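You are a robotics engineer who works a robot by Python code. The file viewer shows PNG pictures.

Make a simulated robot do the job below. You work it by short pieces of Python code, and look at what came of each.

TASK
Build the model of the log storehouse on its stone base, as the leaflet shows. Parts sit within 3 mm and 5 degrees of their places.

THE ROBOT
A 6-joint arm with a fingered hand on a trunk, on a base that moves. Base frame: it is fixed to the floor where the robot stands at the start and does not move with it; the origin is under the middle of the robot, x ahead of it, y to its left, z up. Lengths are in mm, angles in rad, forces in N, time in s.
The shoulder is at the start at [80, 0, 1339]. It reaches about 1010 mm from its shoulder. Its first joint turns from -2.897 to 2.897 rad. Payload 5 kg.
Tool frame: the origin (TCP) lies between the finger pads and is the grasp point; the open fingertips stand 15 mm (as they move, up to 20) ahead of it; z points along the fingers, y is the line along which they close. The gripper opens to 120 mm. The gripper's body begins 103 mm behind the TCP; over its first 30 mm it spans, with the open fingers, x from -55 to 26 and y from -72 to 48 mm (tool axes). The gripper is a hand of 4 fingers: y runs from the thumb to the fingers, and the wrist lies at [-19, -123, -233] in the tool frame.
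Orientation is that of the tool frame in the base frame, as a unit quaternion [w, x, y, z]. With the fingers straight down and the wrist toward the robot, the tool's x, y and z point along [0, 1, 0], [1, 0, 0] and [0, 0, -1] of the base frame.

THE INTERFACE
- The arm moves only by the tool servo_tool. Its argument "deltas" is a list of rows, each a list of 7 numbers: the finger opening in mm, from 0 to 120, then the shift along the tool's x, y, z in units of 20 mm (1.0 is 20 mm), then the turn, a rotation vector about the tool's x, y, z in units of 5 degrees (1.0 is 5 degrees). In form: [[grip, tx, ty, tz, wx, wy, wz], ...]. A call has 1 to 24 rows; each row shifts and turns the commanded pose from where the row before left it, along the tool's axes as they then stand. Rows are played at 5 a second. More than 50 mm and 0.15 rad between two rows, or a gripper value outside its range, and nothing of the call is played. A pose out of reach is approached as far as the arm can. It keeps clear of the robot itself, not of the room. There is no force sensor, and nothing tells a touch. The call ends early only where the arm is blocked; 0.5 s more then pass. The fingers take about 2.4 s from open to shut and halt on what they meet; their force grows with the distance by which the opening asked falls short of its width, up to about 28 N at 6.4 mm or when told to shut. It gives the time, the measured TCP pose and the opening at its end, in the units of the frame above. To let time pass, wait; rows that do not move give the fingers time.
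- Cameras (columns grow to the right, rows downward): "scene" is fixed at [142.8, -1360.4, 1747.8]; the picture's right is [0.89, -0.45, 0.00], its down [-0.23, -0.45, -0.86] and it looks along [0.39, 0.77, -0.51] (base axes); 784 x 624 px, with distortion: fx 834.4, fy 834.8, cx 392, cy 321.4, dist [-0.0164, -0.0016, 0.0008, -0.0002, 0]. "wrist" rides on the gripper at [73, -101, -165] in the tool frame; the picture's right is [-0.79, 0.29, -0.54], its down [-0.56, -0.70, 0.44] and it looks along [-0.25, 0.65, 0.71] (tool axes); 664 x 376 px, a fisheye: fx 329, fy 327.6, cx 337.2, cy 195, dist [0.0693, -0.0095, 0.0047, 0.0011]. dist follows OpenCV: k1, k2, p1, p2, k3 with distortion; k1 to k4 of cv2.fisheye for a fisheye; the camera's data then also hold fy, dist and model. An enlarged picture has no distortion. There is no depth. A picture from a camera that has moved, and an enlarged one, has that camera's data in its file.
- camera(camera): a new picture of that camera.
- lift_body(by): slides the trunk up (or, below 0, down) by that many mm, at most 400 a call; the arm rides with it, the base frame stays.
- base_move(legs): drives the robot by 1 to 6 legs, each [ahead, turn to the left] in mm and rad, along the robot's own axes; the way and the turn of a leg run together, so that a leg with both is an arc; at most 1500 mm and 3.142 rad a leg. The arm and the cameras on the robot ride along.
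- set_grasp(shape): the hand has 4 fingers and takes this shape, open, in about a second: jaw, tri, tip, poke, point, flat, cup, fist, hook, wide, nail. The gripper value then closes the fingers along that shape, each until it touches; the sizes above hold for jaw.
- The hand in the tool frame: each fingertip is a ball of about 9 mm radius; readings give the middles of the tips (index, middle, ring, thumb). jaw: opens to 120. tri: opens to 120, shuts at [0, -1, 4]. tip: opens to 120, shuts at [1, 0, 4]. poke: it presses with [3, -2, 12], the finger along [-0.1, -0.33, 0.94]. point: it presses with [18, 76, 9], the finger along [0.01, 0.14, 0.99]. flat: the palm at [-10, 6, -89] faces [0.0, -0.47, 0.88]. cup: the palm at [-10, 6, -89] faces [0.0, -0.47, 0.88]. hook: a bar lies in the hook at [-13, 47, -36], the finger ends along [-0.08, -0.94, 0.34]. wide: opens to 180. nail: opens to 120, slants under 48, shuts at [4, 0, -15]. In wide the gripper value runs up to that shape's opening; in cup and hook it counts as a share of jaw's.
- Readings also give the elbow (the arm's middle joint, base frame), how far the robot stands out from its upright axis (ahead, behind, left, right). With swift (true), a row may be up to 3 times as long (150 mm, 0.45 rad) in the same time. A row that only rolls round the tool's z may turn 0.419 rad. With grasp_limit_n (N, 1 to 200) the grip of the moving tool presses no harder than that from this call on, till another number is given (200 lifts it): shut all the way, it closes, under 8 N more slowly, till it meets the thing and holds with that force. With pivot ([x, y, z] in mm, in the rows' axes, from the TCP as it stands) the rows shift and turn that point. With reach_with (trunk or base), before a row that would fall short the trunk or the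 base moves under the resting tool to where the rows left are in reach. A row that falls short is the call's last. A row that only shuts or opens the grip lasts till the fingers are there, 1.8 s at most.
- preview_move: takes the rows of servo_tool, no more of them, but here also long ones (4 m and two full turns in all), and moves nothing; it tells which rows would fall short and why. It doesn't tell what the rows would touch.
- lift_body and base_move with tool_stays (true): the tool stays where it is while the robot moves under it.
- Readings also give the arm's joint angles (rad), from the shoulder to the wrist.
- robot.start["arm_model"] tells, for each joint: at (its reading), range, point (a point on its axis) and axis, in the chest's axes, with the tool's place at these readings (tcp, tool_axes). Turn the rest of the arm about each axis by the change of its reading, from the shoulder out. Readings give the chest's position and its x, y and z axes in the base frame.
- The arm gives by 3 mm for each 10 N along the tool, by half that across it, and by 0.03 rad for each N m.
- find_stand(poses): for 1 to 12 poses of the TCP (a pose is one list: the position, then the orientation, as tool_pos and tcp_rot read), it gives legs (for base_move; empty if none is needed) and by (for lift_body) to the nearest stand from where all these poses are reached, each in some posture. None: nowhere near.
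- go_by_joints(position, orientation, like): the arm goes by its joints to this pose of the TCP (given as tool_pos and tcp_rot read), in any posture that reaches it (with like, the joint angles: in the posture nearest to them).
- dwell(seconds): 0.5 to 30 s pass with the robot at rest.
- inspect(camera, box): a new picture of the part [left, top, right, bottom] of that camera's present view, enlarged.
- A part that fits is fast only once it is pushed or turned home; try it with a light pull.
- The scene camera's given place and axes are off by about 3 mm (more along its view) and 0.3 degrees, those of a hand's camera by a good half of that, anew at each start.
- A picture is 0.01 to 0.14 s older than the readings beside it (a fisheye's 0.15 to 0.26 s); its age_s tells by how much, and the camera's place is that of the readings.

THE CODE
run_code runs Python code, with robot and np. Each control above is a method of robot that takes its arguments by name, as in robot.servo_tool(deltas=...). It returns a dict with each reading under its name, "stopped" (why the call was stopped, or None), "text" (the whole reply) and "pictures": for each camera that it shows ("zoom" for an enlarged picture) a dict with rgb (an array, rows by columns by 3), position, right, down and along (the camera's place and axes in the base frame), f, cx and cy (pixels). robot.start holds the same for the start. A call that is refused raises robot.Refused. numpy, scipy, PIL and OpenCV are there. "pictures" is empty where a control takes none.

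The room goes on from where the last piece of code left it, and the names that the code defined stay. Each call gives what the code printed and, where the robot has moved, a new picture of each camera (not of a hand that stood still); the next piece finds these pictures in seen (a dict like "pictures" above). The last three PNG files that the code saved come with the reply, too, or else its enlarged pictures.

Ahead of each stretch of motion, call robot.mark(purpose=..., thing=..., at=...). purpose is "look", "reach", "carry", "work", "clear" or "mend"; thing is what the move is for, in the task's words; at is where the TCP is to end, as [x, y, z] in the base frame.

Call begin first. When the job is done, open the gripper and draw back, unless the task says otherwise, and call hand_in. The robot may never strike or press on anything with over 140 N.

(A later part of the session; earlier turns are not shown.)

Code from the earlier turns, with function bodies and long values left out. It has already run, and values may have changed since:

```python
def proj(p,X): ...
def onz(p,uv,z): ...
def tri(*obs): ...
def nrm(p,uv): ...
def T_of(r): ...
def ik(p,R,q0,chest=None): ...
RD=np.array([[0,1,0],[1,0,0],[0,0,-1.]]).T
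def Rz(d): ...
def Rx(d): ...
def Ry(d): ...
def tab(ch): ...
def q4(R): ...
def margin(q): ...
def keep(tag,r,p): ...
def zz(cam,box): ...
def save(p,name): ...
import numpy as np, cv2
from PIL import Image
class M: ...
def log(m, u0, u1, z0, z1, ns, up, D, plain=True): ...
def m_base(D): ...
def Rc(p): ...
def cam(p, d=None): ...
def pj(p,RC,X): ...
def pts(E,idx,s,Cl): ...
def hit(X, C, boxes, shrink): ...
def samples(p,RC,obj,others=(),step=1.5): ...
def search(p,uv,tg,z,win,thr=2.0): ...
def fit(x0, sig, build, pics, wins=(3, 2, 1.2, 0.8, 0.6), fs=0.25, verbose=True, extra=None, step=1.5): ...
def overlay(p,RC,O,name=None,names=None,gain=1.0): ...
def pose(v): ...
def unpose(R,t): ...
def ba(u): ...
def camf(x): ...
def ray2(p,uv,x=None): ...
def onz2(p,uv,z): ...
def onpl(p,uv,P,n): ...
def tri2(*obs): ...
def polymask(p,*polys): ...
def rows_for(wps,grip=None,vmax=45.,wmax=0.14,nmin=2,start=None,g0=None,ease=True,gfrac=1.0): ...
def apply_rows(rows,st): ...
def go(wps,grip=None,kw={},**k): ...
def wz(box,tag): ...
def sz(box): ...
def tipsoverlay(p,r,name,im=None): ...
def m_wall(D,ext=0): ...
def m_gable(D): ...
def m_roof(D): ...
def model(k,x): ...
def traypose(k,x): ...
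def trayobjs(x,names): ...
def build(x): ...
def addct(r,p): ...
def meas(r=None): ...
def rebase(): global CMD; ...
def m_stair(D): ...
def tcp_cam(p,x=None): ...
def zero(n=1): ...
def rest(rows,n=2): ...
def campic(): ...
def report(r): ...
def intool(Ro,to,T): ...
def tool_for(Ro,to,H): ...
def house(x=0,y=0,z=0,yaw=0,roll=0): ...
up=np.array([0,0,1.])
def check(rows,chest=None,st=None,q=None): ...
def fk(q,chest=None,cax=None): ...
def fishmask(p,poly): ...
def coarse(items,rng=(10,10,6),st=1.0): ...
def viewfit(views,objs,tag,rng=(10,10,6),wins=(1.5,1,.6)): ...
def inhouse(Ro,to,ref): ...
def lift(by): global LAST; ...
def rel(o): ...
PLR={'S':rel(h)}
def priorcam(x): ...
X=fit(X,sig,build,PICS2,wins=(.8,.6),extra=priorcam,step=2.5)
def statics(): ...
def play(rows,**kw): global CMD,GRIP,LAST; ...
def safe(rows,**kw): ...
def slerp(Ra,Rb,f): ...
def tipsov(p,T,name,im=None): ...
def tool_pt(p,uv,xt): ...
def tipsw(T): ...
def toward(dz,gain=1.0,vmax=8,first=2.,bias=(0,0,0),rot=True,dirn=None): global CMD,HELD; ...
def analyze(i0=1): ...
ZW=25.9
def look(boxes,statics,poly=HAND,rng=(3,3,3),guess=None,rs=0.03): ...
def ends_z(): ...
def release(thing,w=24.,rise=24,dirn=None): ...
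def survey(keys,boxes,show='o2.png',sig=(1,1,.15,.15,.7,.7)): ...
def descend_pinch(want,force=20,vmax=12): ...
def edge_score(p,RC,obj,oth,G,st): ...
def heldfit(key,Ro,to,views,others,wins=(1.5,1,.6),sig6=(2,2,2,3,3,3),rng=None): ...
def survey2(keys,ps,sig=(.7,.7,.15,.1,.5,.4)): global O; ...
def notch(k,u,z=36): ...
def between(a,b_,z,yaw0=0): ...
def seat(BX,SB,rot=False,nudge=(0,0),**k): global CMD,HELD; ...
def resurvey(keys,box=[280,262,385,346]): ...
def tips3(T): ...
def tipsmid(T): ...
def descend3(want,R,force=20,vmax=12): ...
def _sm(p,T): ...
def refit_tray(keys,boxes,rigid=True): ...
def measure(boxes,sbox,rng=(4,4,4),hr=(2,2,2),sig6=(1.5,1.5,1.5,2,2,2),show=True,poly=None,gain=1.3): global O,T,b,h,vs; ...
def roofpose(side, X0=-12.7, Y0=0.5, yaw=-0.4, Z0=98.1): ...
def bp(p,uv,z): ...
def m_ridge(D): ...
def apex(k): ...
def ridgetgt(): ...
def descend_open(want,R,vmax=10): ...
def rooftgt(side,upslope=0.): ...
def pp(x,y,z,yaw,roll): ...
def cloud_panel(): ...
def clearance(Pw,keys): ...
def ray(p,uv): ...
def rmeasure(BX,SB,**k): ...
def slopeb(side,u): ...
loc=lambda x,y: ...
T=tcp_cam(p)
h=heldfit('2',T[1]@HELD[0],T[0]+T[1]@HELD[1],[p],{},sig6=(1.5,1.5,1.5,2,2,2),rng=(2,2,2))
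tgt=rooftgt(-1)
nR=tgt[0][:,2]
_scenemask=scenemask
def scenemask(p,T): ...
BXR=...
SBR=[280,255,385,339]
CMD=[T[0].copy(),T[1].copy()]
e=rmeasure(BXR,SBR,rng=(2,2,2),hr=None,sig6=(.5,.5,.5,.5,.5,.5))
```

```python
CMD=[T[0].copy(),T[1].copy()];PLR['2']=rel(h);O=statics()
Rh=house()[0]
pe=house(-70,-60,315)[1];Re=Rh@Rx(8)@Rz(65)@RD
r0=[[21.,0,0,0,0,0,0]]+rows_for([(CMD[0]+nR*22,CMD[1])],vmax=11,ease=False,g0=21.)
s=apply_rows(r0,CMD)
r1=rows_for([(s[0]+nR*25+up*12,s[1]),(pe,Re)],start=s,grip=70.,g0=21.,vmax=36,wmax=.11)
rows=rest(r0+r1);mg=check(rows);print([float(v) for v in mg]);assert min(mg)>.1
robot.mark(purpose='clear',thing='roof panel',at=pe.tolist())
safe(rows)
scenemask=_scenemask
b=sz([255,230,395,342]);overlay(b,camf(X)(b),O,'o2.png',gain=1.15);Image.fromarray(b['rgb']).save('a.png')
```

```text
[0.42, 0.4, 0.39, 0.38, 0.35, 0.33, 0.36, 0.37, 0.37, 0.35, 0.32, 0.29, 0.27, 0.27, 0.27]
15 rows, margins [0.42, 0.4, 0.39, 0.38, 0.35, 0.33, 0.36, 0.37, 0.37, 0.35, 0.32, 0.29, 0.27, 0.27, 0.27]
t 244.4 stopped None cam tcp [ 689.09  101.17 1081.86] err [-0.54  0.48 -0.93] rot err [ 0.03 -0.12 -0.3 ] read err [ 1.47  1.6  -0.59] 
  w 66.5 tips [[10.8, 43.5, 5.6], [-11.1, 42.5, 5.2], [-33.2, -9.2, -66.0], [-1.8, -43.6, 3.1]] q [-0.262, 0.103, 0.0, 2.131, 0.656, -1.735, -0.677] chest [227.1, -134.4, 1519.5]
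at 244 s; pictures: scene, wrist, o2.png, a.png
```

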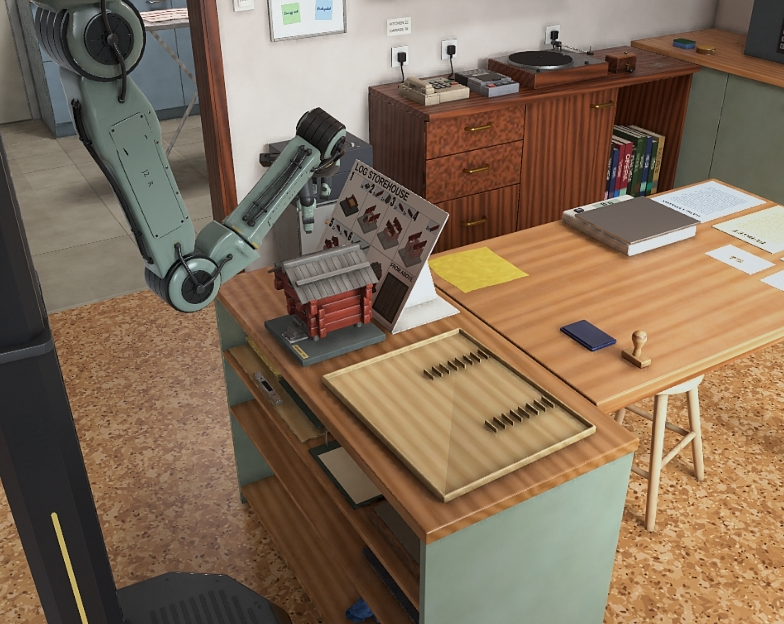

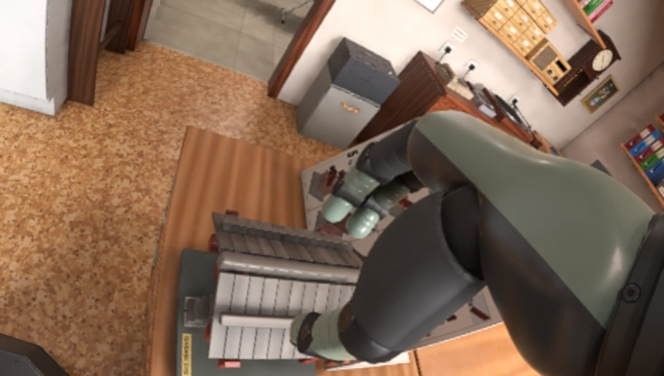

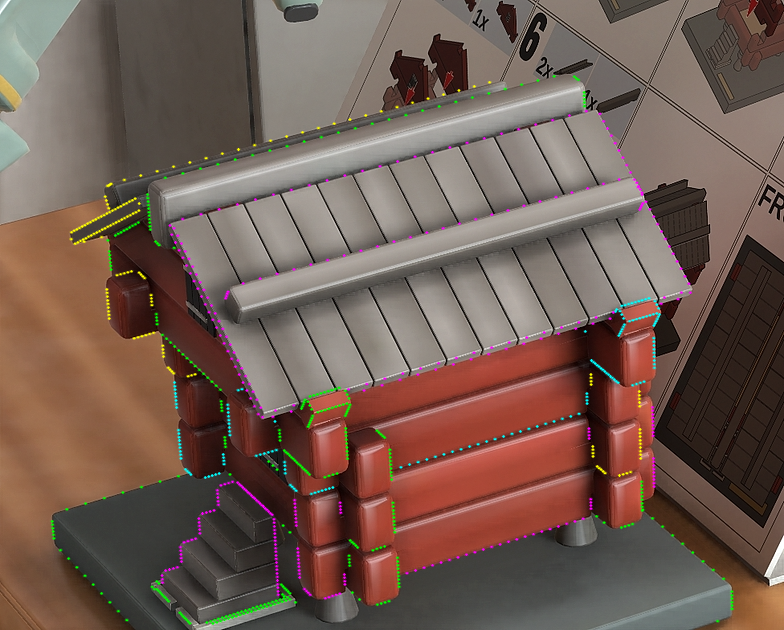

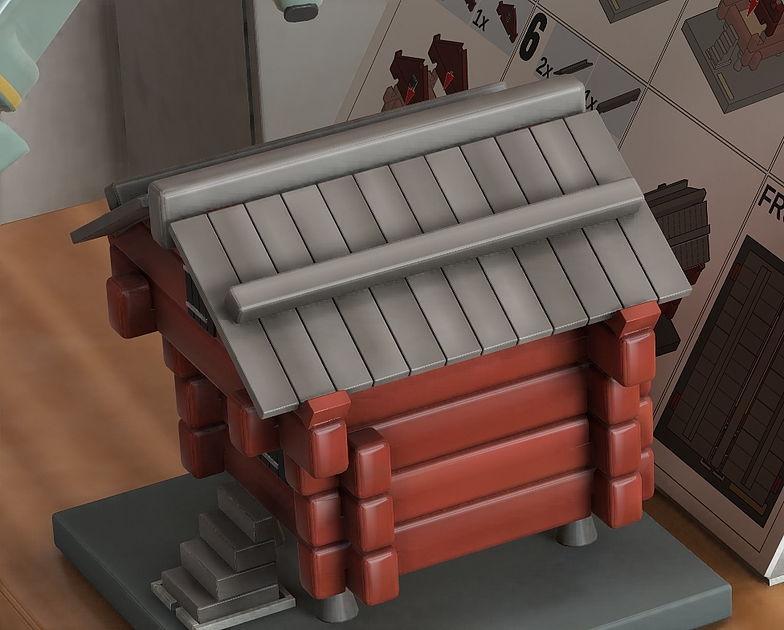

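```python
HF=[(320,205),(345,170),(370,145),(406,125),(418,110),(450,104),(500,118),(560,150),(664,205),(664,376),(520,376),(485,292),(440,330),(385,366),(330,366),(290,352),(286,320),(305,308),(345,303),(358,268),(372,240),(345,240),(322,225)]
O=statics()
T,vs=look([([165,195,345,375],['base','D','S','Q']),([190,195,370,345],['Q'])],O,HF,rng=(4,4,4))
bs=[sz([268,238,338,300]),sz([322,238,392,300]),sz([268,280,338,345]),sz([318,280,388,345])]
for _ in range(2): survey2(['1','2','Q','D','H','A','C','E','G','B','F','S'],vs+bs,sig=(.8,.8,.6,.4,.5,.4))
nom={'A':(0,55,ZW),'C':(0,-55,ZW),'E':(-55,0,ZW+24),'G':(55,0,ZW+24),'B':(0,55,ZW+48),'F':(0,-55,ZW+48),'H':(55,0,ZW+72),'D':(-80,0,ZW+72),'Q':(-12.5,0,ZW+72+X['gf']-X['qd'])}
for k,v in nom.items(): print(k,np.round(PLR[k][1]-v,1))
for k,sd in (('1',1),('2',-1)):
    R_,t_=roofpose(sd,-12.5,0,0,ZW+72);print(k,np.round(inhouse(O[k][1],O[k][2],(R_,t_)),1))
overlay(vs[0],camf(X)(vs[0]),O,'o1.png',gain=1.1)
s=sz([268,300,318,345]);overlay(s,camf(X)(s),O,'o2.png',gain=1.5)
```

```text
dW90 [ 1.    0.06  0.18  0.05 -0.    0.02] +- [0.14 0.16 0.2  0.02 0.02 0.02]
  res: W90/base:156:0.11 W90/D:85:0.17 W90/S:35:0.06 W90/Q:33:0.02 W90/Q:35:0.06
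   W90 true tcp [ 689.99  101.32 1082.31] - cmd [ 0.36  0.62 -0.48] [ 0.08 -0.11 -0.28] - given [0.9  0.14 0.45] - reading [-1.11 -0.98  0.11]
  1 at [-12.64  50.33 155.12] angles [89.85 32.95 -0.05]
  2 at [-12.01 -49.68 155.02] angles [ 89.76 -33.1   -0.2 ]
  Q at [-12.38   0.2  162.93] angles [89.52 -0.42 -0.03]
  D at [-80.18   0.76  98.01] angles [-0.2  -0.07 -0.07]
  H at [54.85  0.49 97.85] angles [-0.51 -0.06 -0.05]
  A at [ 0.22 54.5  26.12] angles [89.44  0.25  0.11]
  C at [ -0.88 -55.26  26.16] angles [89.46 -0.28 -0.05]
  E at [-54.7    0.93  50.55] angles [-0.56  0.    0.39]
  G at [54.2  -1.28 50.41] angles [-0.14  0.14 -0.11]
  B at [-0.26 55.63 73.77] angles [89.44  0.02  0.08]
  F at [ -0.94 -54.68  74.11] angles [89.56 -0.3  -0.1 ]
  S at [-90.41  -0.36   0.1 ] angles [ 0.64  0.94 -0.5 ]
  1 at [-12.63  50.33 155.12] angles [89.91 32.96 -0.02]
  2 at [-12.01 -49.68 155.02] angles [ 89.76 -33.06  -0.21]
  Q at [-12.38   0.17 162.93] angles [89.51 -0.33 -0.04]
  D at [-80.18   0.77  98.01] angles [-0.2  -0.07 -0.07]
  H at [55.09  0.75 97.54] angles [-0.54 -0.07 -0.13]
  A at [ 0.15 54.51 26.22] angles [89.62  0.32  0.14]
  C at [ -0.94 -55.39  26.22] angles [89.47 -0.17 -0.02]
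  E at [-54.63   0.87  50.45] angles [-0.67  0.12  0.3 ]
  G at [53.94 -1.57 50.49] angles [-0.06  0.27 -0.21]
  B at [-0.27 55.74 73.85] angles [89.56  0.13  0.07]
  F at [ -0.94 -54.7   74.1 ] angles [89.58 -0.18 -0.09]
  S at [-90.4   -0.38   0.12] angles [ 0.76  0.94 -0.48]
A [ 0.1 -0.5  0.3]
C [-0.9 -0.4  0.3]
E [0.4 0.9 0.6]
G [-1.1 -1.6  0.6]
B [-0.3  0.7 -0.1]
F [-0.9  0.3  0.2]
H [ 0.1  0.8 -0.4]
D [-0.2  0.8  0.1]
Q [ 0.1  0.2 -0.4]
1 [-0.1  0.1  1.2  0.7 -0.  -0.1]
2 [ 0.5  0.6  1.1 -0.6 -0.2 -0.4]
at 244 s; pictures: o1.png, o2.png
```

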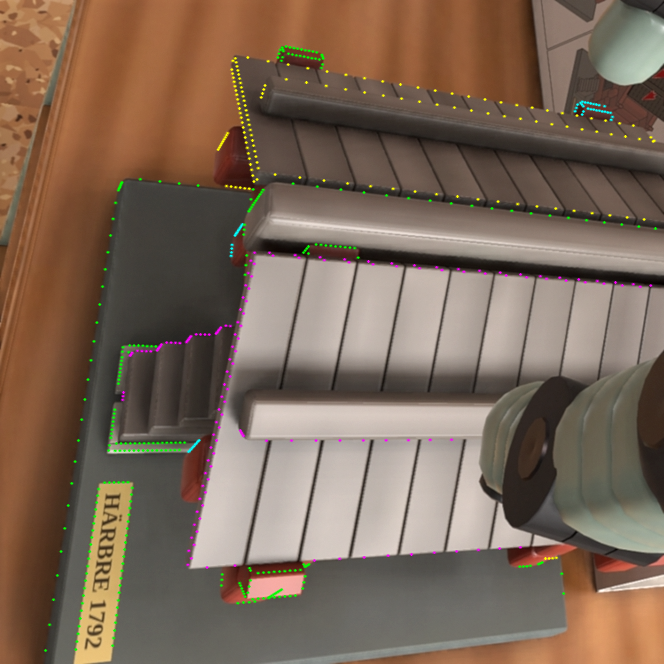

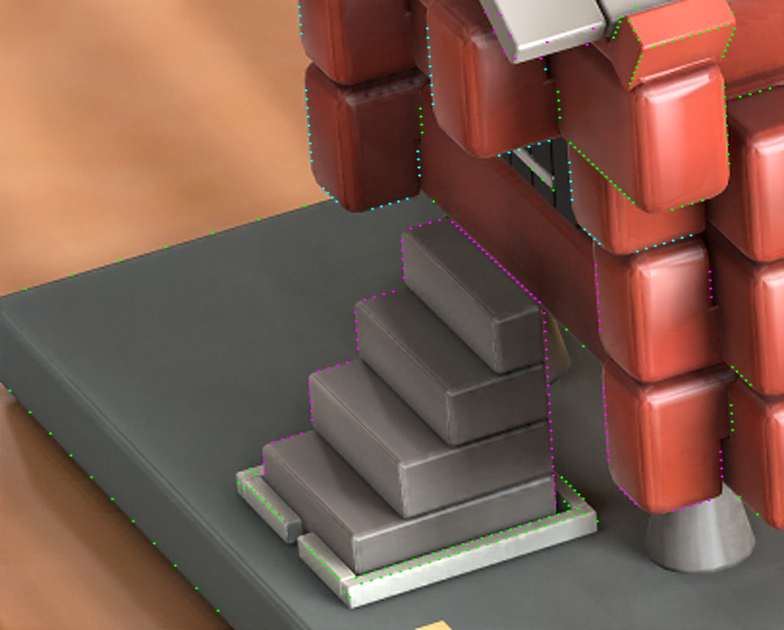

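Request:
hand_in()

```text
Handed in.
```

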